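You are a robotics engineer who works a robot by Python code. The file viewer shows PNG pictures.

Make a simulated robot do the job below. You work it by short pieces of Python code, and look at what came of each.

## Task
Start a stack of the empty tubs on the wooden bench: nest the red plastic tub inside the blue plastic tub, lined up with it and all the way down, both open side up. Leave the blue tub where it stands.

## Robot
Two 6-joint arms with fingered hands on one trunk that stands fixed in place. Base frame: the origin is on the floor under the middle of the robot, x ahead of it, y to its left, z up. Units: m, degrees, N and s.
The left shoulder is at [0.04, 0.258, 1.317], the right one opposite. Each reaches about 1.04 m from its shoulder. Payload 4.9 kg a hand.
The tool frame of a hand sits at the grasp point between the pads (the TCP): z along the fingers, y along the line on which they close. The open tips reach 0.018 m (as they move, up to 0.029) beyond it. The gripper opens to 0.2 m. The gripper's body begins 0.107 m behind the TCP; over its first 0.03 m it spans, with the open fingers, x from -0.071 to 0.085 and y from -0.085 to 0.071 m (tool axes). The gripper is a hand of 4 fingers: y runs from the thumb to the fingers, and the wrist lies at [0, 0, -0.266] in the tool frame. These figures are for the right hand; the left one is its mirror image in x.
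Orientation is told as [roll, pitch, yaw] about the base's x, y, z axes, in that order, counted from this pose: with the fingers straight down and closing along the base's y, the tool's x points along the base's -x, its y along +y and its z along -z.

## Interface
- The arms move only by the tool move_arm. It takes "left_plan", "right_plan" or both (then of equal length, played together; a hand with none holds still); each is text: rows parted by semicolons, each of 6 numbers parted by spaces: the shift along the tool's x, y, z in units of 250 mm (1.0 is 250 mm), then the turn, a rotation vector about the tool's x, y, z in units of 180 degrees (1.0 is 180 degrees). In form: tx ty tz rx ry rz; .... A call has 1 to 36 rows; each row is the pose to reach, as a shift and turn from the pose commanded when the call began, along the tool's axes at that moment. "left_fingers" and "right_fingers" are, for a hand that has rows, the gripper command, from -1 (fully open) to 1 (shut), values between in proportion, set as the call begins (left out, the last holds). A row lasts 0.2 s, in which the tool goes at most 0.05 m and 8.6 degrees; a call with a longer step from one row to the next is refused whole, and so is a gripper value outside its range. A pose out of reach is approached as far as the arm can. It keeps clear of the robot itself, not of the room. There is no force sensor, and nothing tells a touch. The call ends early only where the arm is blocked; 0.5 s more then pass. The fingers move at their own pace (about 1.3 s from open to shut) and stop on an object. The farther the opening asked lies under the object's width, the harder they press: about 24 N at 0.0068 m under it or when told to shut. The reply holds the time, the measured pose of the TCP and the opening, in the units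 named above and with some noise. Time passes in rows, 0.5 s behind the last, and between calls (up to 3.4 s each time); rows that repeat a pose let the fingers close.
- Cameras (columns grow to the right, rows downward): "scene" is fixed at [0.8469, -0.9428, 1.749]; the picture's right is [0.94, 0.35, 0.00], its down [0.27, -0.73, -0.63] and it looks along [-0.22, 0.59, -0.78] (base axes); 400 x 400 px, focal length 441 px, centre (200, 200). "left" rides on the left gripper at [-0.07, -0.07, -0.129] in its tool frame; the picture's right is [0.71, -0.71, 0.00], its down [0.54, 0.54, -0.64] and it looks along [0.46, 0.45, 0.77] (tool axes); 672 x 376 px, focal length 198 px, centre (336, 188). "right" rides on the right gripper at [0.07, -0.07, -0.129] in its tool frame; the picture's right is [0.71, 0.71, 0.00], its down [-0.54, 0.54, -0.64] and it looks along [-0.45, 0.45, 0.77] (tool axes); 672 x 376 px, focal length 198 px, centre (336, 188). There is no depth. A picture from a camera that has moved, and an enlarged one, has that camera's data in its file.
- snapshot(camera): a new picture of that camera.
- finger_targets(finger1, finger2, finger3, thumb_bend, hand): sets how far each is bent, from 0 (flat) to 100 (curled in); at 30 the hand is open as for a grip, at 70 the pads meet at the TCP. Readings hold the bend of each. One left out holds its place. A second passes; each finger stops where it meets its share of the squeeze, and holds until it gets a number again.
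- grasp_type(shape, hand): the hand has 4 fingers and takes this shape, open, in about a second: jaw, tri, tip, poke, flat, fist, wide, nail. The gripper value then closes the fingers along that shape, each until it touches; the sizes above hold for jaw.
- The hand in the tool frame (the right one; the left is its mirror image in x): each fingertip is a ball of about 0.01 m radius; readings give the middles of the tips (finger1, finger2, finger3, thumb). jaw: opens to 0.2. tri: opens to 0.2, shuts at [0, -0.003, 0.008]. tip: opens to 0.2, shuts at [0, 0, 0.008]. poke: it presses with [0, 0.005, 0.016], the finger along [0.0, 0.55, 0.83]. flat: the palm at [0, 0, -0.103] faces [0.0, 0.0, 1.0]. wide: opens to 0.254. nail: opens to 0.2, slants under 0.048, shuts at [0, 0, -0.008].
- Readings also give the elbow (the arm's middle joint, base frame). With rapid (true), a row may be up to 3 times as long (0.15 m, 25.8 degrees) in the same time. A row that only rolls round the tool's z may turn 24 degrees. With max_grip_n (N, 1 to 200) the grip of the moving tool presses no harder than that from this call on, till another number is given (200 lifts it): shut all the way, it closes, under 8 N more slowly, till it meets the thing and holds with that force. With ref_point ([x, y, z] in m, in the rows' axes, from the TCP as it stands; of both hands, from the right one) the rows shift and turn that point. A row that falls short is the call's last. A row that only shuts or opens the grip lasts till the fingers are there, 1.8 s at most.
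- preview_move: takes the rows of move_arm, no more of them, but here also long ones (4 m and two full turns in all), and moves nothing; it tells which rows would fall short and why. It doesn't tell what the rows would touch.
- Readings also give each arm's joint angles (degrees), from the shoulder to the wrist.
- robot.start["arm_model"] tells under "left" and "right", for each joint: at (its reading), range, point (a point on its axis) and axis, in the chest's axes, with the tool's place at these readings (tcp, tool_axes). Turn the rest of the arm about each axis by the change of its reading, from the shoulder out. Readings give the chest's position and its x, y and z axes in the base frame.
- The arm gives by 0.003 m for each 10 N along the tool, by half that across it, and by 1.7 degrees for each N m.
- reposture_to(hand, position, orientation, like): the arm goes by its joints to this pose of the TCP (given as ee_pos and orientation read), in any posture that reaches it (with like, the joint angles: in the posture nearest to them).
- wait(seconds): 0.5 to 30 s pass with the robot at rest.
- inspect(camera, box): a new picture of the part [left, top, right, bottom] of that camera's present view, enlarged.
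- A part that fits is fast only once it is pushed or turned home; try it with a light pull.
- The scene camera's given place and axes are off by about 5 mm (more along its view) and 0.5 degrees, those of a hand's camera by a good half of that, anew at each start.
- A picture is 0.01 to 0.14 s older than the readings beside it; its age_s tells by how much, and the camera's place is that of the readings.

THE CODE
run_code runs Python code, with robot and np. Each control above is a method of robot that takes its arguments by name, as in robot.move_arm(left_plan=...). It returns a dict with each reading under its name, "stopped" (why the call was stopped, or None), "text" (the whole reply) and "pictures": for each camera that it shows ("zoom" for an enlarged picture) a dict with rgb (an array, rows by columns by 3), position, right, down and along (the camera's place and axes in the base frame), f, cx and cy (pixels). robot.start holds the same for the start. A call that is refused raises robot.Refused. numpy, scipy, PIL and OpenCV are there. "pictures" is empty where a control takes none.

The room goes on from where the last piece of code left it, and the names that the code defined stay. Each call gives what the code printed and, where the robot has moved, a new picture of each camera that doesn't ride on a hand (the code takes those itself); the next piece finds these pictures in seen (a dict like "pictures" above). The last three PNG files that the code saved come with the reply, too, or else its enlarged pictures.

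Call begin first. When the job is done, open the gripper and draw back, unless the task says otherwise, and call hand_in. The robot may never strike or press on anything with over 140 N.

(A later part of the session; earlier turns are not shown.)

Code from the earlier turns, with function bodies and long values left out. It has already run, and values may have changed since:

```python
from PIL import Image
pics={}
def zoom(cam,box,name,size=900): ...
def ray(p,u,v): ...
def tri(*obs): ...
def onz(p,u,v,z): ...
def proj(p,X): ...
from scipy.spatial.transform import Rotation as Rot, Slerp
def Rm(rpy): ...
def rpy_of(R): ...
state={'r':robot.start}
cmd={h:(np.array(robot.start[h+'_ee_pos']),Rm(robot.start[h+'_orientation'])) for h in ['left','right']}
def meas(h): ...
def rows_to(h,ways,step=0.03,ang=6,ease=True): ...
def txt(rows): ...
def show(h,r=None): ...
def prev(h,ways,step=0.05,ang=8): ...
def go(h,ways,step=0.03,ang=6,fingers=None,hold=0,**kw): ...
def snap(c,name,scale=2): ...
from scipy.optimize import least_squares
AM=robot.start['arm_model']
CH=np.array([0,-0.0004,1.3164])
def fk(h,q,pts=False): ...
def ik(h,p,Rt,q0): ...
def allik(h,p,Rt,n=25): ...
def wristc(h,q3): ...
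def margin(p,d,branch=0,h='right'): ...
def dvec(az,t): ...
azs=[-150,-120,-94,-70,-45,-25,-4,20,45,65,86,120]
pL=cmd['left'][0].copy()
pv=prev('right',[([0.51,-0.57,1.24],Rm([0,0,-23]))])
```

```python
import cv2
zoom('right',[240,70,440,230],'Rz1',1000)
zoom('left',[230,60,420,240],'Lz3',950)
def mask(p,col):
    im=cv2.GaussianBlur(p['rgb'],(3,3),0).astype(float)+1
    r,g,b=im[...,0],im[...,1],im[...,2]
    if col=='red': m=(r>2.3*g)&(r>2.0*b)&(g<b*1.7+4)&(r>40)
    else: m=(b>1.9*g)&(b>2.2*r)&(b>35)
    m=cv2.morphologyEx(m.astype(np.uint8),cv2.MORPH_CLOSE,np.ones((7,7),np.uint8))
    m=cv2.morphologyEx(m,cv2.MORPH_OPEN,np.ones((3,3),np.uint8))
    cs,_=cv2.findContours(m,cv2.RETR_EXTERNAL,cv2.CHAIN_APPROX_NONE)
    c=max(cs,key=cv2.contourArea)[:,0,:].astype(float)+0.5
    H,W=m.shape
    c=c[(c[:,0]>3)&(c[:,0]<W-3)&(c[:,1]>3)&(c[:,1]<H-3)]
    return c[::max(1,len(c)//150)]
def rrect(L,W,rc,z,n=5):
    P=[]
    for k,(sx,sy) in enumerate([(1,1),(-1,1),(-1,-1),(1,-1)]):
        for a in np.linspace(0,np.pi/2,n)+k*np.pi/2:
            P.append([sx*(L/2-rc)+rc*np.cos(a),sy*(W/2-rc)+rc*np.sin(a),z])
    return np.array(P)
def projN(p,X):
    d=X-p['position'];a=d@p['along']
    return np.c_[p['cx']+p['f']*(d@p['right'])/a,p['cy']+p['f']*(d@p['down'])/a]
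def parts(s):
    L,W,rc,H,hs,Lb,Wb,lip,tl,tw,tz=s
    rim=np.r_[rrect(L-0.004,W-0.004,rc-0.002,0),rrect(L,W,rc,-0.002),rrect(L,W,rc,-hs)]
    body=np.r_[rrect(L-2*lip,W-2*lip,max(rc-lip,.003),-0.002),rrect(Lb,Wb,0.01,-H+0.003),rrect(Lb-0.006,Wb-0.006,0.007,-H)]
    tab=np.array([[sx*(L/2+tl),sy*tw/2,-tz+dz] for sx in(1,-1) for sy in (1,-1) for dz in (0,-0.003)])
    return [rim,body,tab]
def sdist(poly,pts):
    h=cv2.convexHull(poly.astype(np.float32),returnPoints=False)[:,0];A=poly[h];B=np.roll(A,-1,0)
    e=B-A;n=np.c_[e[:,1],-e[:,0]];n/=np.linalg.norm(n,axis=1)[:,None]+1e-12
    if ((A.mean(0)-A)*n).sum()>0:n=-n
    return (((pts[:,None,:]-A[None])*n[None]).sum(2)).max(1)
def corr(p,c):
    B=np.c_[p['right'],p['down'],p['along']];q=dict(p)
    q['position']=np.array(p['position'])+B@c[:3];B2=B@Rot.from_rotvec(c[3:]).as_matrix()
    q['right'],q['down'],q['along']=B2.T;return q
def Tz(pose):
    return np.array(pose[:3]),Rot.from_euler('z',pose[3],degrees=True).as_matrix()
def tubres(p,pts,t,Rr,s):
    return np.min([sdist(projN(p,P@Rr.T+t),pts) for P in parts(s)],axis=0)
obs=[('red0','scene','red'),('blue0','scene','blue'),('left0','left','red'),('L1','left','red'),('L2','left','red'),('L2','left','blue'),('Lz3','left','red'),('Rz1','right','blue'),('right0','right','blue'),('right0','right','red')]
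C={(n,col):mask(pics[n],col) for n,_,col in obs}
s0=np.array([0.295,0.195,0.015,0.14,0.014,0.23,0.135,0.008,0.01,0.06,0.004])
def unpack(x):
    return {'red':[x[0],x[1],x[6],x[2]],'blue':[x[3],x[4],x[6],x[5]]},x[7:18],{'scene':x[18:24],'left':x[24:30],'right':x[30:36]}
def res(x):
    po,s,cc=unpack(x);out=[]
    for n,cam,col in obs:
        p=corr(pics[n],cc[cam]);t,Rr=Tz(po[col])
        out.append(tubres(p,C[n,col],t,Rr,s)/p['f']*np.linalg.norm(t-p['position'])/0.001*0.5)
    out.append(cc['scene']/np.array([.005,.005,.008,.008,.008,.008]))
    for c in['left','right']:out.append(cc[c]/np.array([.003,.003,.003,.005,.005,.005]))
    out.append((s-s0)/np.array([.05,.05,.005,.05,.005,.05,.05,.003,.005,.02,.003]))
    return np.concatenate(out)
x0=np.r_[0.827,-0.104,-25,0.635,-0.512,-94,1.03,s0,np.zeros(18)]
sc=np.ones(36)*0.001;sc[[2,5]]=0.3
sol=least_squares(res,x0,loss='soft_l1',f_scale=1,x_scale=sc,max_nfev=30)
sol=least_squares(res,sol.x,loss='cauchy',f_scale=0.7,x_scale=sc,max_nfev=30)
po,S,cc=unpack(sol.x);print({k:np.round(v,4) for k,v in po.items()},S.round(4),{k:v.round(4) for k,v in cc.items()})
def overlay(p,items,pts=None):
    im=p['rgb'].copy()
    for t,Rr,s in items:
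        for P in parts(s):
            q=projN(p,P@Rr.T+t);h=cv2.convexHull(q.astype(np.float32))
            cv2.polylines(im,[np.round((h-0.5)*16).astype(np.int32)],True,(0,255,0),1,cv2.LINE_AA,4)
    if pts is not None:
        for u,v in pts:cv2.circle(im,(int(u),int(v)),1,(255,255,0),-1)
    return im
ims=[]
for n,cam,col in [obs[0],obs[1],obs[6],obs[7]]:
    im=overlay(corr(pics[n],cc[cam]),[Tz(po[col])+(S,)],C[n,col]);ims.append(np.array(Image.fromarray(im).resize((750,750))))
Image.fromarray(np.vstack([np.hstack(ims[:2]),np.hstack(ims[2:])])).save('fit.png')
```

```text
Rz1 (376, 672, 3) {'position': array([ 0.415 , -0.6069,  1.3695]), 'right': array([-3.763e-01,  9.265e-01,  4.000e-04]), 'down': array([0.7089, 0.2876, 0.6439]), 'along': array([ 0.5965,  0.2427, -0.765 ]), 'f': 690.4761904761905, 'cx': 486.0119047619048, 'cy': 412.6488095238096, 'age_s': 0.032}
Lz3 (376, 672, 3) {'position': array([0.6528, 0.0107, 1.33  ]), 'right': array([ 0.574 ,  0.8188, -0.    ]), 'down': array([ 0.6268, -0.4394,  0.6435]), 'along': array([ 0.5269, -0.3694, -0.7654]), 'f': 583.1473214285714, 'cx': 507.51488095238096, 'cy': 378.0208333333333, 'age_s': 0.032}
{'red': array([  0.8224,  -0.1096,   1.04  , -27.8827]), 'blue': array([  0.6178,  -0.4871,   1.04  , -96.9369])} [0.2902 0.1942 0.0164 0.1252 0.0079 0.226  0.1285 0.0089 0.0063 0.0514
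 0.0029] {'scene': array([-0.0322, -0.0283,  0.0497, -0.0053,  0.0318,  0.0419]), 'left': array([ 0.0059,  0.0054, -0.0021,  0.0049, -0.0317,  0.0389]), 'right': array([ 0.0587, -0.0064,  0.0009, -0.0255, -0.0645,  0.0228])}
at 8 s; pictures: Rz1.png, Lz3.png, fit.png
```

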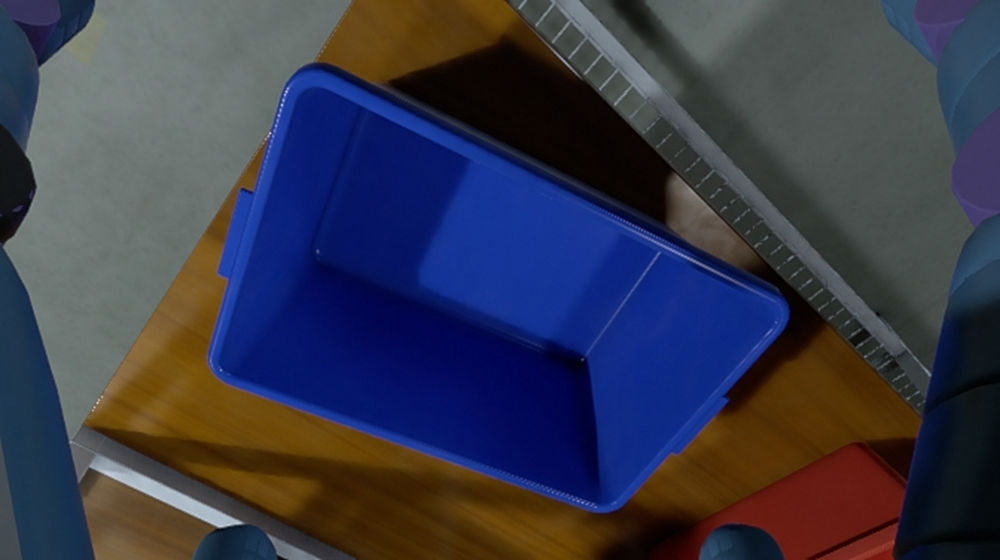

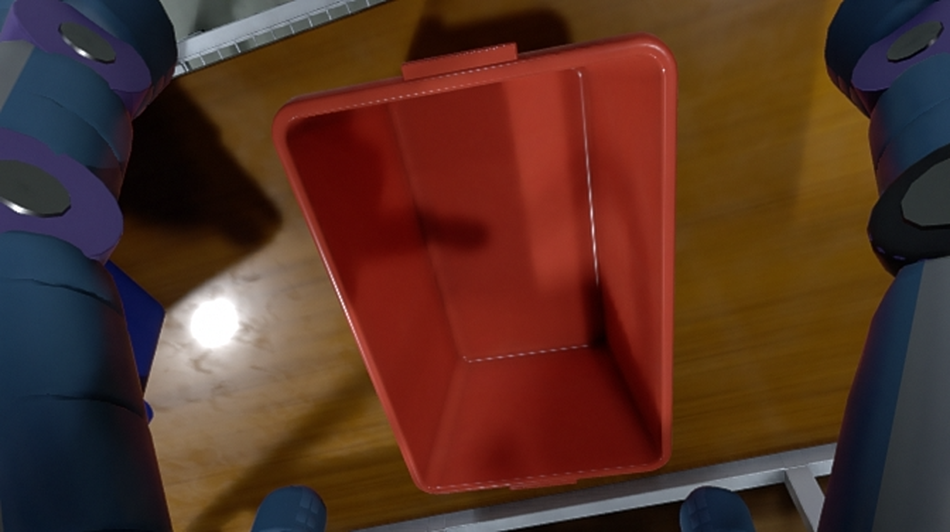

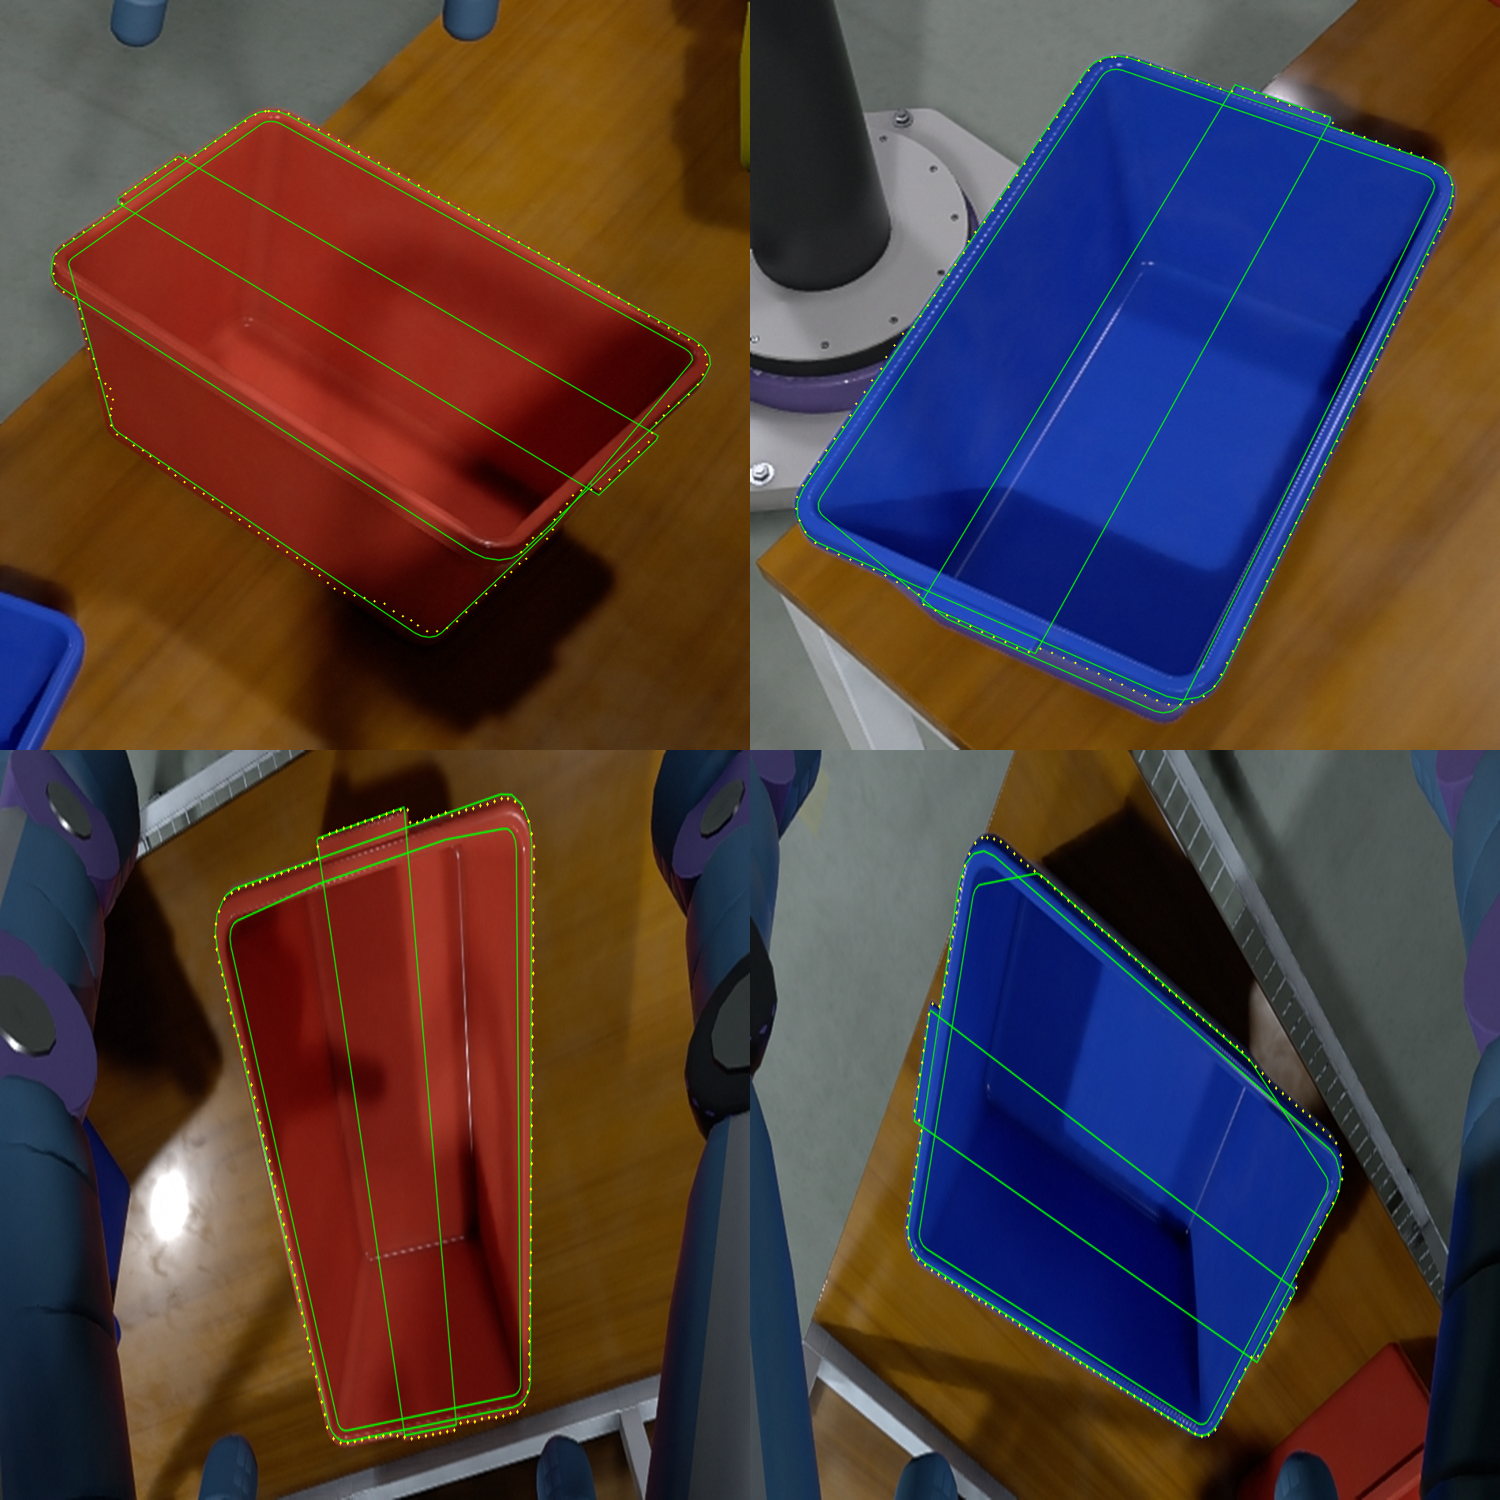

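```python
def rob(r,c=1.0): return np.sign(r)*c*np.sqrt(np.log1p((r/c)**2))
def unpack(x):
    sb=x[7:18].copy();sb[[0,5]]+=x[36];sb[[1,6]]+=x[37];sb[3]+=x[38]
    return {'red':[x[0],x[1],x[6],x[2]],'blue':[x[3],x[4],x[6]+x[38],x[5]]},{'red':x[7:18],'blue':sb},{'scene':x[18:24],'left':x[24:30],'right':x[30:36]}
def res(x,c=2.0,det=False):
    po,s,cc=unpack(x);out=[]
    for n,cam,col in obs:
        p=corr(pics[n],cc[cam]);t,Rr=Tz(po[col])
        r=tubres(p,C[n,col],t,Rr,s[col])/p['f']*np.linalg.norm(t-p['position'])/0.001
        if det:print(n,col,np.median(np.abs(r)).round(2),np.median(r).round(2))
        out.append(rob(r,c)*0.35)
    out.append(cc['scene']/np.array([.005,.005,.008,.008,.008,.008]))
    for k in['left','right']:out.append(cc[k]/np.array([.003,.003,.003,.005,.005,.005]))
    out.append((s['red']-s0)/np.array([.05,.05,.005,.05,.005,.05,.05,.003,.005,.02,.003]))
    out.append(x[36:39]/0.02)
    return np.concatenate(out)
x0=np.r_[0.827,-0.104,-25,0.635,-0.512,-94,1.03,s0,np.zeros(21)]
sc=np.ones(39)*0.001;sc[[2,5]]=0.3
x=x0
for c in [8,3,1.2]:
    x=least_squares(res,x,x_scale=sc,max_nfev=25,kwargs={'c':c}).x
po,S,cc=unpack(x);print({k:np.round(v,4) for k,v in po.items()},{k:v.round(4) for k,v in S.items()},{k:v.round(4) for k,v in cc.items()});_=res(x,det=True)
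def sheet(name):
    ims=[]
    for n,cam,col in [obs[0],obs[1],obs[6],obs[7],obs[4],obs[3]]:
        im=overlay(corr(pics[n],cc[cam]),[Tz(po[k])+(S[k],) for k in po],C[n,col]);im=Image.fromarray(im);im=im.resize((800,int(800*im.size[1]/im.size[0])));ims.append(np.array(im))
    Hh=lambda a,b:np.hstack([a[:min(len(a),len(b))],b[:min(len(a),len(b))]])
    Image.fromarray(np.vstack([Hh(*ims[:2]),Hh(*ims[2:4]),Hh(*ims[4:])])).save(name)
sheet('fit.png')
```

```text
{'red': array([  0.8285,  -0.1069,   1.0293, -25.1157]), 'blue': array([  0.6361,  -0.5092,   1.0281, -94.3955])} {'red': array([0.2991, 0.1983, 0.017 , 0.1277, 0.0092, 0.2343, 0.1282, 0.0108,
       0.0066, 0.0533, 0.0033]), 'blue': array([0.3032, 0.2024, 0.017 , 0.1265, 0.0092, 0.2385, 0.1323, 0.0108,
       0.0066, 0.0533, 0.0033])} {'scene': array([ 0.0032, -0.0043,  0.0101, -0.0055, -0.001 ,  0.0034]), 'left': array([ 0.0013, -0.0006, -0.0014, -0.0012, -0.0004,  0.0015]), 'right': array([ 0.0019,  0.0013,  0.0015, -0.0114,  0.002 ,  0.0056])}
red0 red 1.01 0.81
blue0 blue 0.42 -0.22
left0 red 0.9 -0.4
L1 red 0.89 -0.05
L2 red 1.04 -0.24
L2 blue 0.92 0.06
Lz3 red 1.07 0.38
Rz1 blue 0.48 0.47
right0 blue 2.92 -2.92
right0 red 2.95 -2.79
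at 8 s; pictures: fit.png
```

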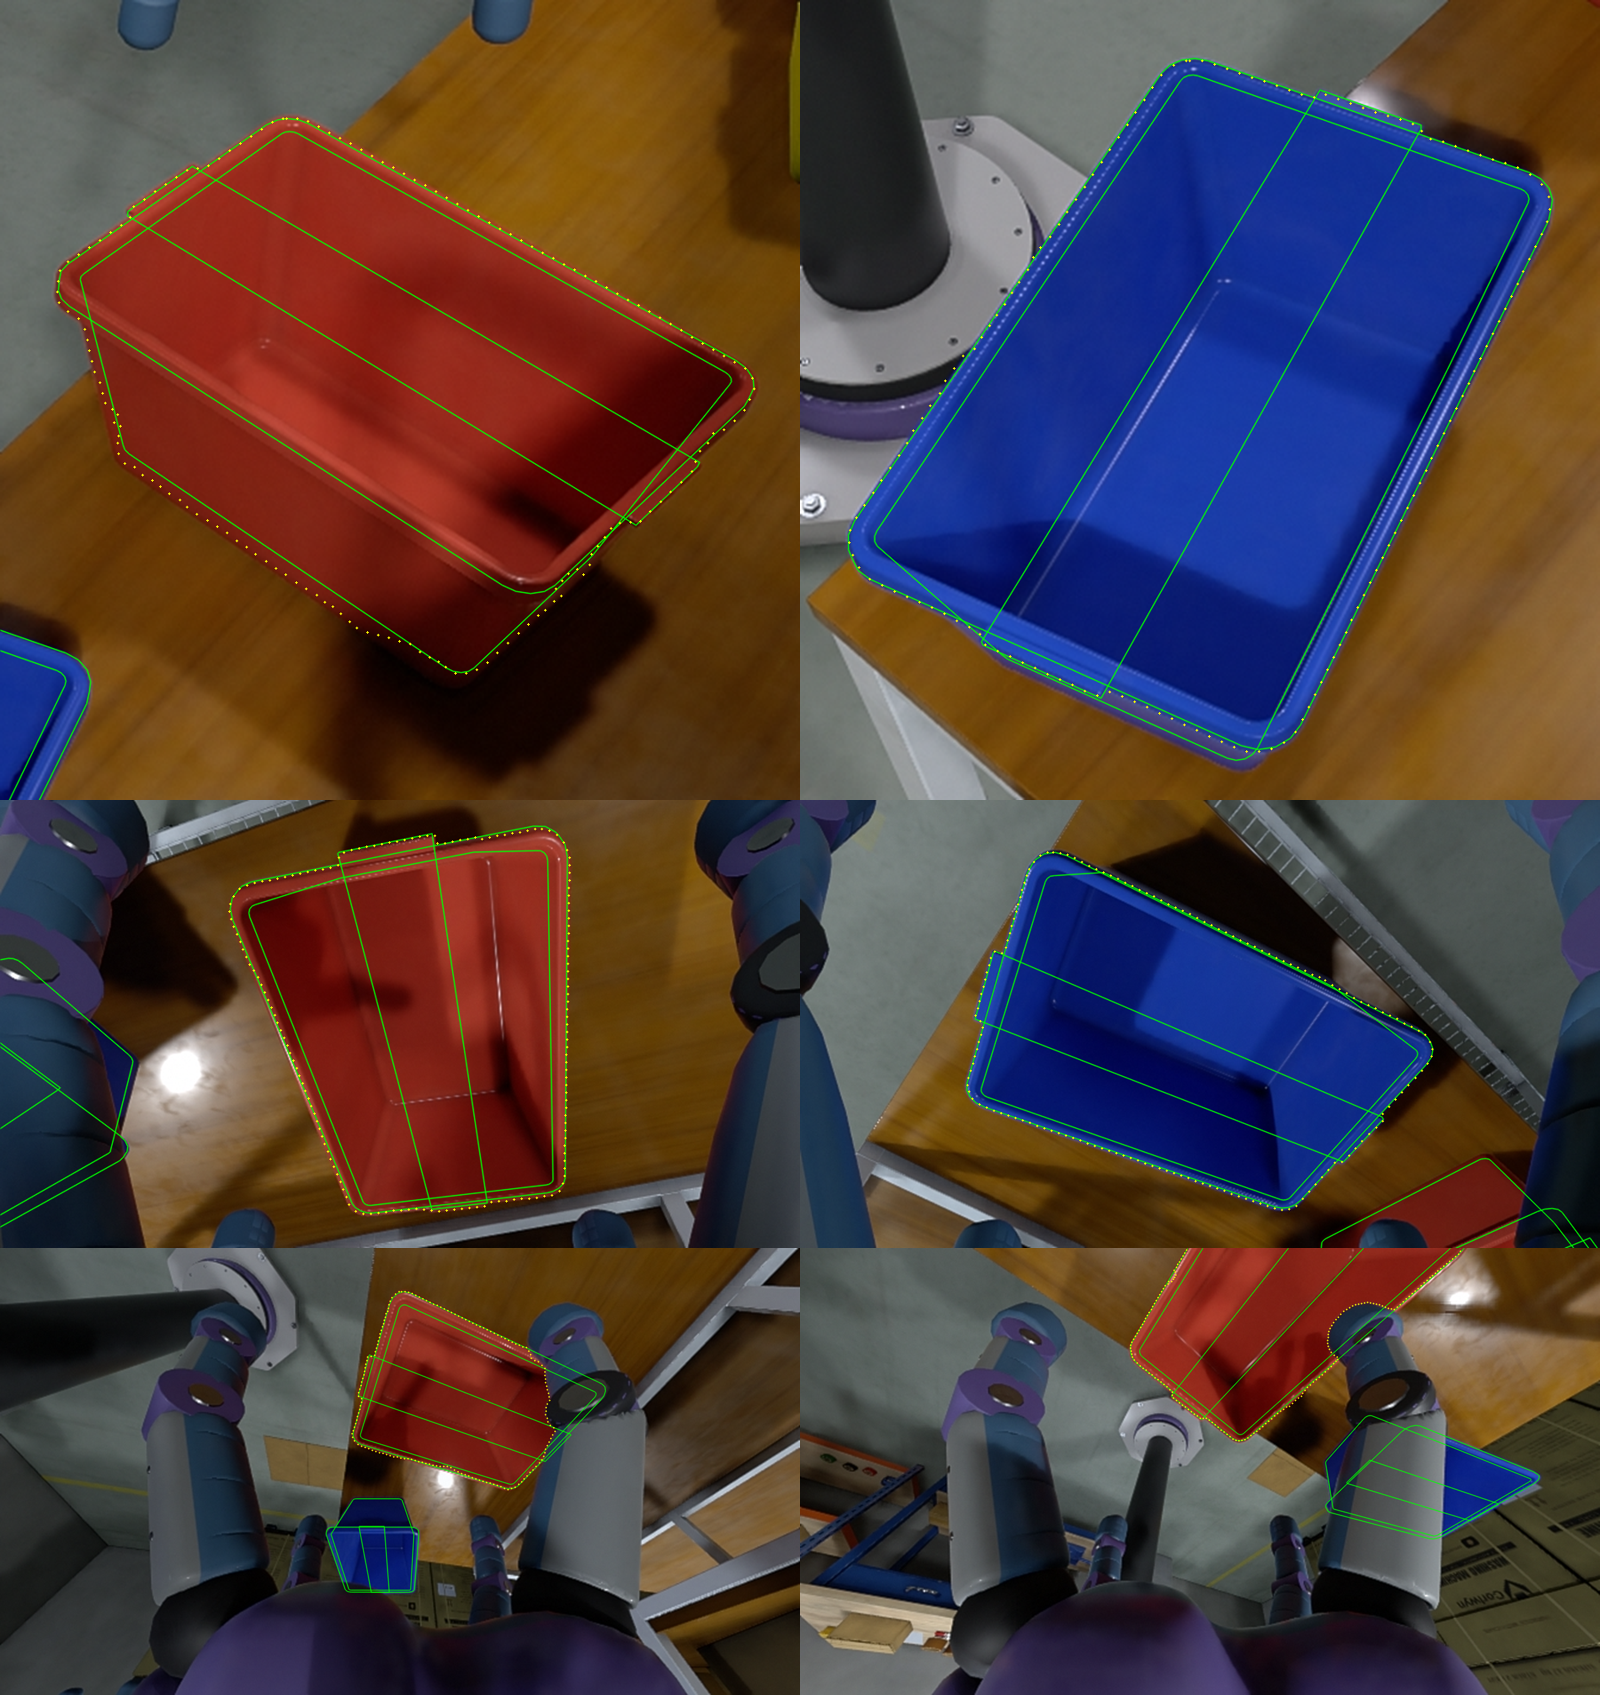

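```python
cL=lambda n:corr(pics[n],cc['left'])
print(tri((cL('L2'),686,124),(cL('L1'),632,142),(cL('left0'),637,210),(cL('Lz3'),580,70)))
print(tri((cL('L2'),648,252),(cL('L1'),730,226),(cL('left0'),736,113)))
print(tri((cL('L2'),818,311),(cL('L1'),930,3),(cL('Lz3'),465,361)))
print(tri((cL('L2'),890,210),(cL('Lz3'),600,345)))
def Rz(a):return Rot.from_euler('z',a,degrees=True).as_matrix()
def Rx(a):return Rot.from_euler('x',a,degrees=True).as_matrix()
def Ry(a):return Rot.from_euler('y',a,degrees=True).as_matrix()
def hand_from_tub(t,Rt,g): return np.array(t)+Rt@g[0],Rt@g[1]
tR=np.array(po['red'][:3]);RR=Rz(po['red'][3]);tB=np.array(po['blue'][:3]);RB=Rz(po['blue'][3])
for yaw in [-45,45,135,-135]:
  g=(np.array([-0.02,0.003,-0.04]),Rx(13)@Rm([0,0,yaw]))
  print('yaw',yaw,'cam in tub',(g[0]+g[1]@np.array([.07,-.07,-.129])).round(3))
  for q0 in [[66,-15,0,39,23,-115,0],[66,-15,0,39,127,115,0]]:
    p,Rh=hand_from_tub(tR,RR,g)
    best=min([ik('right',p,Rh,q0[:6]+[a]) for a in(-120,0,120)],key=lambda s:s[1]);q=best[0];print('  red',q.round(0),round(best[1],4))
    if yaw!=-45: continue
    for nm,t,Rt in [('red up',tR+[-0.02,-0.02,0.06],RR),('mid',np.array([0.76,-0.3,1.19]),Ry(-8)@Rz(-60)),('blue hi',tB+[0,0,0.16],Ry(-10)@RB),('blue mid',tB+[0,0,0.08],Ry(-3)@RB),('blue',tB+[0,0,0.02],RB)]:
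        p,Rh=hand_from_tub(t,Rt,g);q,e=ik('right',p,Rh,q);print('    ',nm,q.round(0),round(e,4),round(margin(p,Rh[:,2])[0],1))
```

```text
(array([ 0.7358, -0.0243,  1.2675]), [0.0702, 0.0812, 0.1206, 0.0744])
(array([ 0.7732, -0.0482,  1.2893]), [0.088, 0.0452, 0.1])
(array([ 0.9031, -0.2106,  0.9069]), [0.0032, 0.0025, 0.0025])
(array([ 0.955 , -0.0964,  0.9115]), [0.0041, 0.0041])
yaw -45 cam in tub [-0.119 -0.026  0.086]
  red [  67.   -9.    0.   33.   46. -115.   27.] 0.0
     red up [  65.   -8.    0.   48.   57. -133.   39.] 0.0 12.6
     mid [  57.    6.    0.   79.   80. -156.   85.] 0.0 2.1
     blue hi [  41.   40.    0.   98.  103. -151.  116.] 0.0 4.2
     blue mid [  36.   36.    0.   94.   97. -149.  112.] 0.0 4.9
     blue [  32.   34.    0.   91.   89. -142.  105.] 0.0 8.0
  red [ 67.  -9.   0.  33. 149. 115. 131.] 0.0
     red up [ 65.  -8.   0.  48. 139. 133. 120.] 0.0 12.6
     mid [ 57.   6.   0.  79. 126. 156. 130.] 0.0 2.1
     blue hi [ 41.  40.   0.  98. 158. 151. 172.] 0.0 4.2
     blue mid [ 36.  36.   0.  94. 155. 149. 170.] 0.0 4.9
     blue [ 33.  34.   0.  90. 156. 144. 172.] 0.0037 8.0
yaw 45 cam in tub [-0.02  -0.122  0.063]
  red [  67.   -9.    0.   33.   46. -115.  -63.] 0.0
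  red [ 67.  -9.   0.  33. 149. 115.  41.] 0.0
yaw 135 cam in tub [ 0.079 -0.026  0.086]
  red [  67.   -9.    0.   33.   46. -115. -153.] 0.0
  red [ 67.  -9.   0.  33. 149. 115. -49.] 0.0
yaw -135 cam in tub [-0.02   0.07   0.108]
  red [  67.   -9.    0.   33.   46. -115.  117.] 0.0
  red [  67.   -9.    0.   33.  149.  115. -139.] 0.0
at 8 s; pictures: none, as the robot has not moved
```

```python
ways=[([0.745,0.08,1.23],Ry(-8)@Rm([0,0,170])),([0.72,0.33,1.26],Ry(-22)@Rm([0,0,150]))]
pv=prev('left',ways)
if 'fall short' not in pv['text']:
    go('left',ways,hold=1)
snap('left','L4')
```

```text
left hand would fall short: row 2, 3, 4, 5, 6, 7, 8, 9 (row 2: joint 2, 5 at its end (1 is at the shoulder); short by 0.04 m and 7.0 degrees; no clear posture reaches the last pose from here; it does with the tool turned by [4.0, -14.0, 1.0] degrees about the base axes)
left fingertips at the last pose, as now bent (base frame): [[0.634, 0.385, 1.217], [0.672, 0.235, 1.232], [0.811, 0.275, 1.288], [0.774, 0.426, 1.273]]
at 8 s; pictures: scene, L4.png
```

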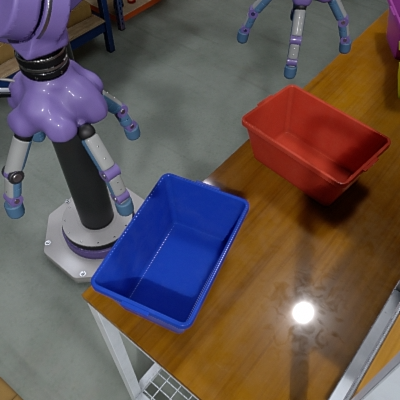

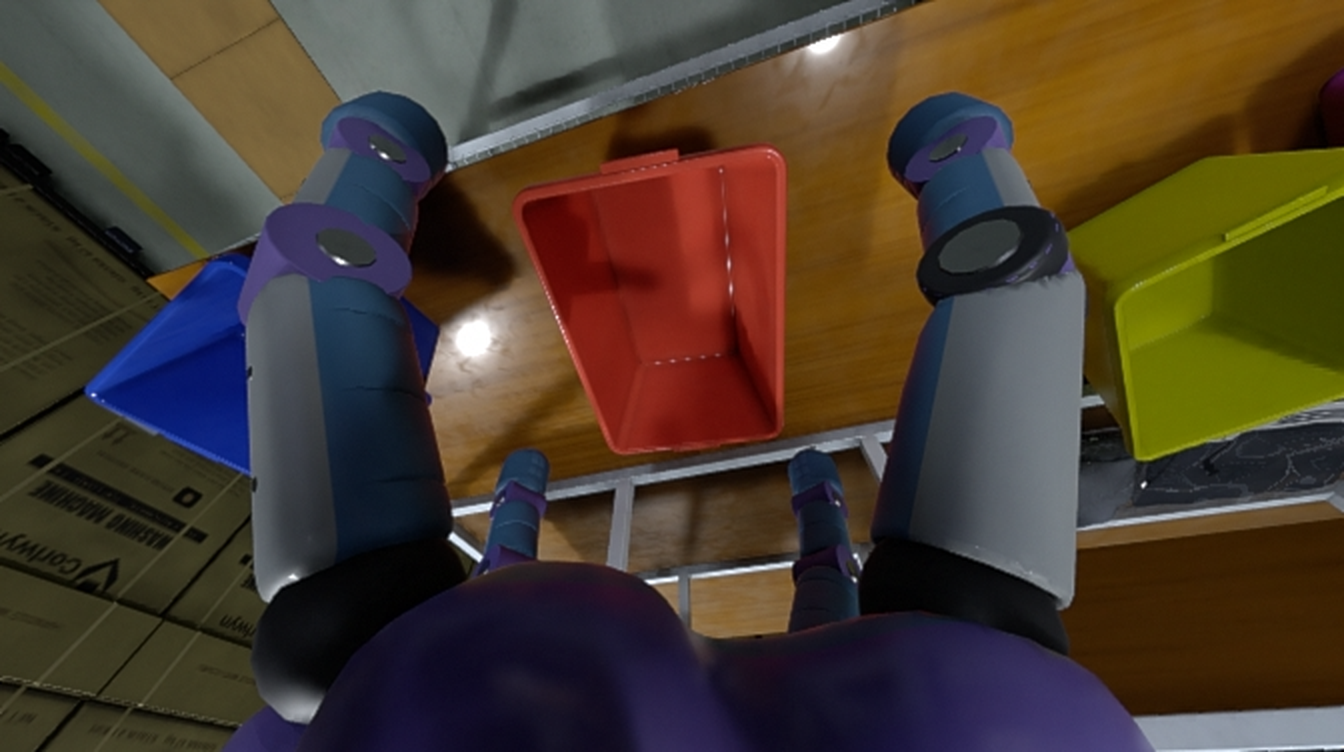

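```python
def jways(h,q1,n=8,q0=None):
    q0=np.array(state['r'][h+'_joint angles']) if q0 is None else np.array(q0,float);q1=np.array(q1,float)
    return [fk(h,q0+(q1-q0)*i/n) for i in range(1,n+1)]
ways=jways('left',[88,12,0,28,121,122,60],10)
for p,Rh in ways:print(p.round(3),rpy_of(Rh).round(0))
print('yellow',[onz(cL('L3'),u,v,1.06).round(2) for u,v in[(1116,300),(1135,460),(1340,200)]])
pv=prev('left',ways)
```

```text
[0.76  0.003 1.203] [  -0.    2. -168.]
[0.783 0.053 1.205] [  -1.    4. -166.]
[0.802 0.106 1.208] [  -2.    7. -164.]
[0.818 0.16  1.211] [  -3.    9. -163.]
[0.83  0.216 1.215] [  -4.   11. -161.]
[0.838 0.273 1.218] [  -5.   13. -159.]
[0.841 0.33  1.223] [  -7.   15. -158.]
[0.841 0.388 1.227] [  -8.   17. -156.]
[0.836 0.446 1.233] [ -10.   19. -155.]
[0.827 0.504 1.239] [ -12.   21. -153.]
yellow [array([0.97, 0.21, 1.06]), array([1.23, 0.23, 1.06]), array([0.96, 0.32, 1.06])]
every row is in reach
left fingertips at the last pose, as now bent (base frame): [[0.737, 0.46, 1.193], [0.885, 0.415, 1.21], [0.92, 0.553, 1.271], [0.773, 0.599, 1.254]]
at 8 s; pictures: scene
```

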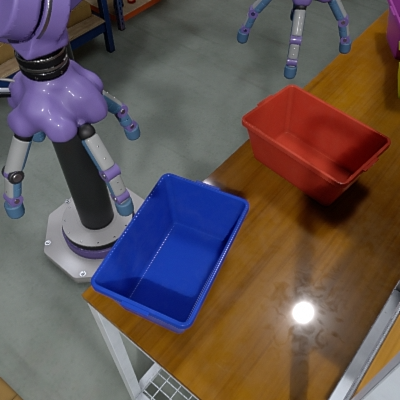

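```python
ways=jways('left',[62,3,0,75,130,125,60],10)
for p,Rh in ways:print(p.round(3),rpy_of(Rh).round(0),Rh[:,2].round(2))
pv=prev('left',ways)
```

```text
[ 0.76  -0.017  1.202] [   2.    3. -169.] [ 0.06 -0.03 -1.  ]
[0.783 0.015 1.204] [   4.    6. -168.] [ 0.12 -0.05 -0.99]
[0.803 0.05  1.205] [   6.   10. -167.] [ 0.18 -0.06 -0.98]
[0.82  0.088 1.206] [   7.   13. -165.] [ 0.25 -0.06 -0.97]
[0.833 0.127 1.207] [   7.   17. -164.] [ 0.31 -0.04 -0.95]
[0.842 0.167 1.209] [   8.   21. -162.] [ 0.37 -0.02 -0.93]
[0.846 0.208 1.212] [   7.   25. -161.] [ 0.43  0.01 -0.9 ]
[0.847 0.248 1.215] [   7.   29. -160.] [ 0.49  0.05 -0.87]
[0.843 0.288 1.221] [   5.   33. -160.] [ 0.54  0.1  -0.84]
[0.835 0.325 1.228] [   4.   37. -160.] [ 0.59  0.15 -0.8 ]
every row is in reach
left fingertips at the last pose, as now bent (base frame): [[0.758, 0.296, 1.155], [0.874, 0.222, 1.227], [0.922, 0.357, 1.288], [0.806, 0.431, 1.216]]
at 8 s; pictures: scene
```

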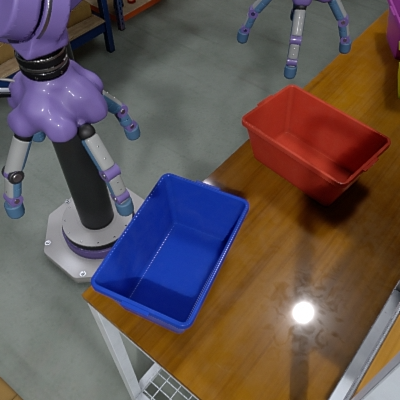

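```python
ways=jways('left',[38,8,0,112,135,135,60],12)
for p,Rh in ways:print(p.round(3),rpy_of(Rh).round(0),Rh[:,2].round(2))
pv=prev('left',ways)
if 'fall short' not in pv['text'] and min(p[2] for p,_ in ways)>1.19:
    go('left',ways,hold=1)
    snap('left','L4')
```

```text
[ 0.757 -0.023  1.198] [   4.    2. -169.] [ 0.05 -0.06 -1.  ]
[0.777 0.004 1.195] [   7.    5. -167.] [ 0.11 -0.1  -0.99]
[0.793 0.035 1.191] [  10.    7. -165.] [ 0.17 -0.13 -0.98]
[0.803 0.069 1.186] [  12.   10. -163.] [ 0.23 -0.15 -0.96]
[0.809 0.105 1.181] [  14.   14. -161.] [ 0.3  -0.16 -0.94]
[0.809 0.141 1.177] [  16.   17. -159.] [ 0.36 -0.15 -0.92]
[0.803 0.177 1.173] [  17.   21. -157.] [ 0.42 -0.13 -0.9 ]
[0.792 0.21  1.171] [  17.   24. -155.] [ 0.48 -0.1  -0.87]
[0.777 0.241 1.171] [  17.   29. -154.] [ 0.54 -0.07 -0.84]
[0.757 0.267 1.172] [  17.   33. -154.] [ 0.59 -0.03 -0.8 ]
[0.732 0.289 1.175] [  16.   37. -154.] [ 0.64  0.01 -0.77]
[0.704 0.306 1.181] [  14.   42. -155.] [ 0.69  0.05 -0.72]
every row is in reach
left fingertips at the last pose, as now bent (base frame): [[0.635, 0.273, 1.102], [0.738, 0.202, 1.195], [0.784, 0.341, 1.249], [0.681, 0.411, 1.156]]
at 8 s; pictures: scene
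```

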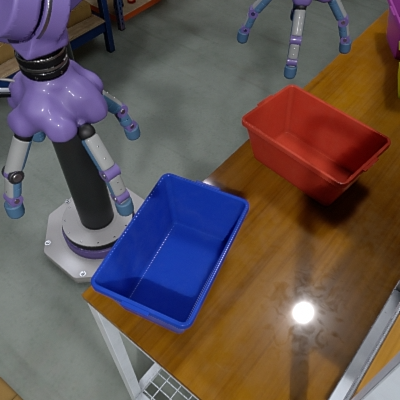

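```python
go('left',ways,hold=1)
snap('left','L4')
for qt in [[62,10,0,80,70,-130,70],[62,10,0,80,135,130,50]]:
    print(qt)
    q0=np.array(state['r']['right_joint angles'])
    for i in range(11):
        q=q0+(np.array(qt)-q0)*i/10;p,Rh,P=fk('right',q,True);print(p.round(2),Rh[:,2].round(2),'elbow',P[3].round(2),'wrist',P[5].round(2))
```

```text
left t 13.0 pos [0.7051, 0.3069, 1.1809] ori [14.3, 41.9, -155.3] w 0.1999 bend [30.0, 30.0, 30.0, 30.0] q [38.0, 8.1, 0.0, 112.1, 135.4, 134.8, 60.3] stopped None
[62, 10, 0, 80, 70, -130, 70]
[ 0.51 -0.57  1.24] [ 0.  0. -1.] elbow [ 0.11 -0.54  1.55] wrist [ 0.51 -0.57  1.51]
[ 0.59 -0.55  1.27] [ 0.43  0.27 -0.86] elbow [ 0.08 -0.59  1.49] wrist [ 0.48 -0.62  1.49]
[ 0.67 -0.56  1.34] [ 0.78  0.4  -0.48] elbow [ 0.06 -0.62  1.42] wrist [ 0.46 -0.66  1.47]
[ 0.71 -0.6   1.43] [ 0.95  0.31 -0.02] elbow [ 0.07 -0.63  1.35] wrist [ 0.45 -0.69  1.44]
[ 0.72 -0.68  1.48] [0.95 0.02 0.3 ] elbow [ 0.09 -0.63  1.28] wrist [ 0.46 -0.69  1.4 ]
[ 0.72 -0.76  1.46] [ 0.88 -0.32  0.35] elbow [ 0.13 -0.61  1.22] wrist [ 0.49 -0.67  1.37]
[ 0.75 -0.78  1.39] [ 0.83 -0.54  0.14] elbow [ 0.18 -0.58  1.17] wrist [ 0.53 -0.64  1.35]
[ 0.79 -0.73  1.3 ] [ 0.82 -0.54 -0.19] elbow [ 0.23 -0.53  1.14] wrist [ 0.57 -0.59  1.35]
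[ 0.82 -0.6   1.24] [ 0.81 -0.32 -0.48] elbow [ 0.29 -0.47  1.13] wrist [ 0.61 -0.52  1.37]
[ 0.83 -0.44  1.23] [ 0.74 -0.02 -0.67] elbow [ 0.34 -0.4   1.14] wrist [ 0.64 -0.43  1.41]
[ 0.81 -0.28  1.27] [ 0.61  0.23 -0.76] elbow [ 0.38 -0.32  1.17] wrist [ 0.65 -0.34  1.47]
[62, 10, 0, 80, 135, 130, 50]
[ 0.51 -0.57  1.24] [ 0.  0. -1.] elbow [ 0.11 -0.54  1.55] wrist [ 0.51 -0.57  1.51]
[ 0.5  -0.47  1.28] [ 0.1   0.57 -0.82] elbow [ 0.08 -0.59  1.49] wrist [ 0.48 -0.62  1.49]
[ 0.5  -0.42  1.38] [ 0.14  0.93 -0.33] elbow [ 0.06 -0.62  1.42] wrist [ 0.46 -0.66  1.47]
[ 0.46 -0.43  1.51] [0.03 0.96 0.27] elbow [ 0.07 -0.63  1.35] wrist [ 0.45 -0.69  1.44]
[ 0.41 -0.52  1.6 ] [-0.21  0.64  0.74] elbow [ 0.09 -0.63  1.28] wrist [ 0.46 -0.69  1.4 ]
[ 0.37 -0.65  1.61] [-0.45  0.09  0.89] elbow [ 0.13 -0.61  1.22] wrist [ 0.49 -0.67  1.37]
[ 0.38 -0.77  1.53] [-0.55 -0.5   0.68] elbow [ 0.18 -0.58  1.17] wrist [ 0.53 -0.64  1.35]
[ 0.46 -0.82  1.41] [-0.4  -0.89  0.21] elbow [ 0.23 -0.53  1.14] wrist [ 0.57 -0.59  1.35]
[ 0.59 -0.77  1.29] [-0.05 -0.95 -0.3 ] elbow [ 0.29 -0.47  1.13] wrist [ 0.61 -0.52  1.37]
[ 0.73 -0.61  1.23] [ 0.35 -0.66 -0.66] elbow [ 0.34 -0.4   1.14] wrist [ 0.64 -0.43  1.41]
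[ 0.81 -0.37  1.26] [ 0.62 -0.13 -0.78] elbow [ 0.38 -0.32  1.17] wrist [ 0.65 -0.34  1.47]
at 13 s; pictures: scene, L4.png
```

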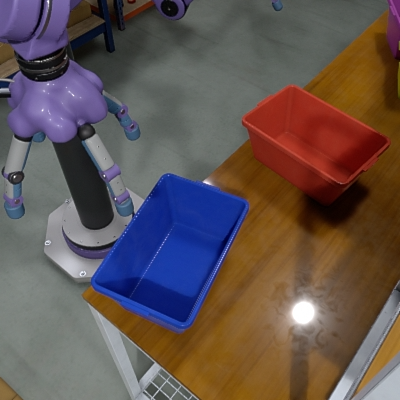

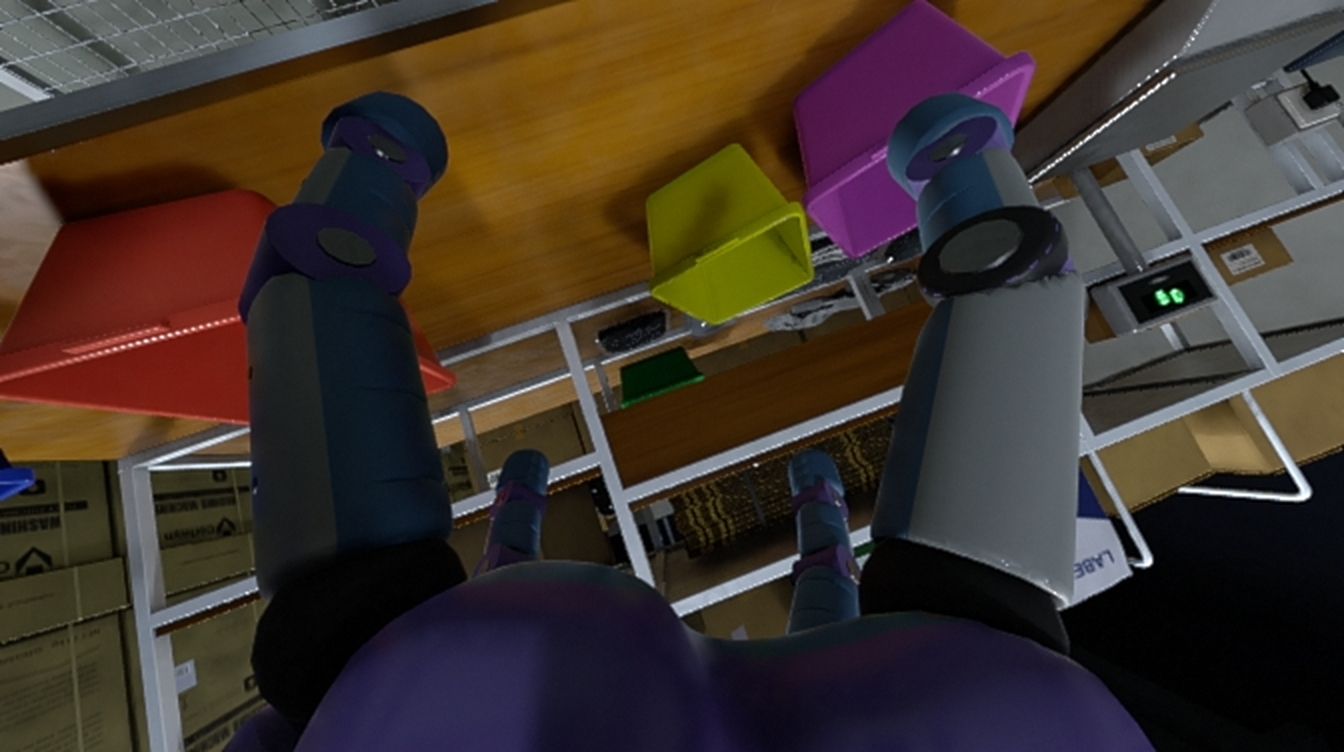

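```python
cR=lambda n:corr(pics[n],cc['right'])
print('bench corners',[onz(cR('R1'),u,v,0.895).round(2) for u,v in[(632,87),(443,382)]])
print('back edge',[onz(cL('L3'),u,v,0.895).round(2) for u,v in[(455,500),(620,475),(865,428)]],[onz(cL('L4'),u,v,0.895).round(2) for u,v in[(562,318),(125,458)]])
for q0,qt in [(state['r']['right_joint angles'],[45,40,0,115,80,-125,90]),([20,125,0,120,-84,108,100],[45,40,0,115,80,-125,90]),([20,125,0,120,-84,108,100],[45,30,0,110,80,-140,90])]:
    print(qt);q0=np.array(q0)
    for i in range(0,11):
        q=q0+(np.array(qt)-q0)*i/10;p,Rh,P=fk('right',q,True);print(p.round(2),Rh[:,2].round(2),'elbow',P[3].round(2),'wrist',P[5].round(2))
```

```text
bench corners [array([ 0.46, -0.62,  0.9 ]), array([ 0.94, -0.78,  0.9 ])]
back edge [array([ 0.97, -0.73,  0.9 ]), array([ 1.09, -0.41,  0.9 ]), array([ 1.22, -0.  ,  0.9 ])] [array([ 1.25, -0.02,  0.9 ]), array([ 0.94, -0.77,  0.9 ])]
[45, 40, 0, 115, 80, -125, 90]
[ 0.51 -0.57  1.24] [ 0.  0. -1.] elbow [ 0.11 -0.54  1.55] wrist [ 0.51 -0.57  1.51]
[ 0.58 -0.52  1.25] [ 0.36  0.27 -0.89] elbow [ 0.09 -0.58  1.51] wrist [ 0.48 -0.59  1.49]
[ 0.65 -0.48  1.31] [ 0.67  0.45 -0.59] elbow [ 0.07 -0.6   1.46] wrist [ 0.47 -0.6   1.47]
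[ 0.69 -0.48  1.4 ] [ 0.87  0.46 -0.19] elbow [ 0.06 -0.62  1.4 ] wrist [ 0.46 -0.6   1.45]
[ 0.71 -0.52  1.47] [0.95 0.28 0.16] elbow [ 0.07 -0.63  1.35] wrist [ 0.46 -0.6   1.43]
[ 0.71 -0.58  1.51] [0.95 0.   0.32] elbow [ 0.08 -0.63  1.3 ] wrist [ 0.46 -0.58  1.42]
[ 0.71 -0.62  1.49] [ 0.93 -0.25  0.26] elbow [ 0.11 -0.62  1.25] wrist [ 0.46 -0.55  1.42]
[ 0.71 -0.62  1.43] [ 0.92 -0.38  0.05] elbow [ 0.14 -0.6   1.2 ] wrist [ 0.46 -0.52  1.42]
[ 0.71 -0.58  1.38] [ 0.91 -0.35 -0.21] elbow [ 0.18 -0.57  1.17] wrist [ 0.47 -0.49  1.43]
[ 0.7  -0.51  1.34] [ 0.88 -0.22 -0.43] elbow [ 0.22 -0.54  1.15] wrist [ 0.46 -0.45  1.45]
[ 0.67 -0.43  1.33] [ 0.82 -0.07 -0.57] elbow [ 0.27 -0.5   1.14] wrist [ 0.45 -0.41  1.48]
[45, 40, 0, 115, 80, -125, 90]
[ 0.38 -0.42  1.29] [ 0.03  0.03 -1.  ] elbow [-0.   -0.56  1.53] wrist [ 0.37 -0.42  1.56]
[ 0.45 -0.34  1.32] [ 0.29  0.39 -0.87] elbow [ 0.01 -0.59  1.48] wrist [ 0.37 -0.44  1.55]
[ 0.5  -0.28  1.4 ] [ 0.49  0.68 -0.54] elbow [ 0.02 -0.61  1.43] wrist [ 0.37 -0.46  1.54]
[ 0.54 -0.26  1.51] [ 0.61  0.78 -0.09] elbow [ 0.04 -0.63  1.39] wrist [ 0.38 -0.47  1.53]
[ 0.57 -0.3   1.6 ] [0.69 0.65 0.32] elbow [ 0.07 -0.63  1.34] wrist [ 0.38 -0.47  1.52]
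[ 0.6  -0.38  1.65] [0.76 0.34 0.55] elbow [ 0.09 -0.63  1.29] wrist [ 0.39 -0.48  1.51]
[ 0.63 -0.47  1.64] [0.85 0.01 0.53] elbow [ 0.13 -0.62  1.25] wrist [ 0.4  -0.47  1.5 ]
[ 0.66 -0.52  1.57] [ 0.93 -0.21  0.31] elbow [ 0.16 -0.6   1.21] wrist [ 0.42 -0.46  1.49]
[ 0.69 -0.52  1.48] [ 0.96 -0.27 -0.02] elbow [ 0.2  -0.57  1.18] wrist [ 0.43 -0.45  1.48]
[ 0.69 -0.48  1.39] [ 0.92 -0.19 -0.34] elbow [ 0.23 -0.54  1.16] wrist [ 0.44 -0.43  1.48]
[ 0.67 -0.43  1.33] [ 0.82 -0.07 -0.57] elbow [ 0.27 -0.5   1.14] wrist [ 0.45 -0.41  1.48]
[45, 30, 0, 110, 80, -140, 90]
[ 0.38 -0.42  1.29] [ 0.03  0.03 -1.  ] elbow [-0.   -0.56  1.53] wrist [ 0.37 -0.42  1.56]
[ 0.46 -0.34  1.32] [ 0.32  0.41 -0.86] elbow [ 0.01 -0.6   1.48] wrist [ 0.37 -0.45  1.55]
[ 0.52 -0.28  1.41] [ 0.53  0.7  -0.48] elbow [ 0.03 -0.62  1.42] wrist [ 0.38 -0.47  1.54]
[ 0.56 -0.28  1.52] [0.66 0.76 0.  ] elbow [ 0.05 -0.63  1.37] wrist [ 0.39 -0.48  1.52]
[ 0.59 -0.34  1.62] [0.73 0.55 0.41] elbow [ 0.08 -0.63  1.32] wrist [ 0.4  -0.49  1.51]
[ 0.62 -0.44  1.65] [0.79 0.18 0.58] elbow [ 0.11 -0.62  1.27] wrist [ 0.41 -0.49  1.49]
[ 0.66 -0.53  1.6 ] [ 0.87 -0.16  0.47] elbow [ 0.15 -0.6   1.22] wrist [ 0.43 -0.48  1.48]
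[ 0.69 -0.56  1.51] [ 0.92 -0.35  0.16] elbow [ 0.18 -0.58  1.18] wrist [ 0.45 -0.47  1.46]
[ 0.71 -0.54  1.4 ] [ 0.92 -0.34 -0.21] elbow [ 0.22 -0.54  1.15] wrist [ 0.46 -0.45  1.45]
[ 0.7  -0.48  1.31] [ 0.83 -0.22 -0.52] elbow [ 0.26 -0.5   1.13] wrist [ 0.48 -0.42  1.45]
[ 0.68 -0.42  1.26] [ 0.69 -0.1  -0.71] elbow [ 0.29 -0.45  1.11] wrist [ 0.5  -0.39  1.45]
at 13 s; pictures: none, as the robot has not moved
```

```python
qt=[45,40,0,115,80,-125,90]
p,Rh=fk('right',qt)
try:
    r=robot.reposture_to(hand='right',position=p.round(4).tolist(),orientation=rpy_of(Rh).round(2).tolist(),like=qt)
    state['r']=r;cmd['right']=(p,Rh);show('right');print(r['text'])
except robot.Refused as e: print('refused',e)
```

```text
right t 19.1 pos [0.6711, -0.4273, 1.3253] ori [51.8, 22.6, -111.9] w 0.2001 bend [30.0, 30.0, 30.0, 30.0] q [-2.7, 140.1, 0.0, 115.2, 92.5, -27.2, 96.2] stopped None
clock: 19.1
left_ee_pos: [0.705, 0.307, 1.1809]
left_orientation: [14.3, 41.9, -155.3]
left_gripper_width: 0.1999
left_shape: jaw
left_bend: [30.0, 30.0, 30.0, 30.0]
left_fingertips: [[-0.11, -0.0002, 0.0083], [0.0002, 0.1104, 0.0084], [0.1105, -0.0003, 0.0087], [0.0003, -0.1096, 0.0084]]
left_joint angles: [38.0, 8.1, 0.0, 112.0, 135.3, 135.0, 60.2]
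left_elbow: [0.2958, 0.3113, 1.047]
right_ee_pos: [0.6711, -0.4273, 1.3253]
right_orientation: [51.8, 22.6, -111.9]
right_gripper_width: 0.2001
right_shape: jaw
right_bend: [30.0, 30.0, 30.0, 30.0]
right_fingertips: [[0.1097, 0.0002, 0.0077], [0.0002, 0.1088, 0.0076], [-0.1093, 0.0, 0.0082], [0.0003, -0.1097, 0.0082]]
right_joint angles: [-2.7, 140.1, 0.0, 115.2, 92.5, -27.2, 96.2]
right_elbow: [0.0865, -0.4987, 1.6002]
chest position: [-0.0, -0.0005, 1.3164]
chest axes: [[1.0, 0.0, 0.0], [0.0, 1.0, 0.0001], [0.0, -0.0001, 1.0]]
at 19 s; pictures: scene
```

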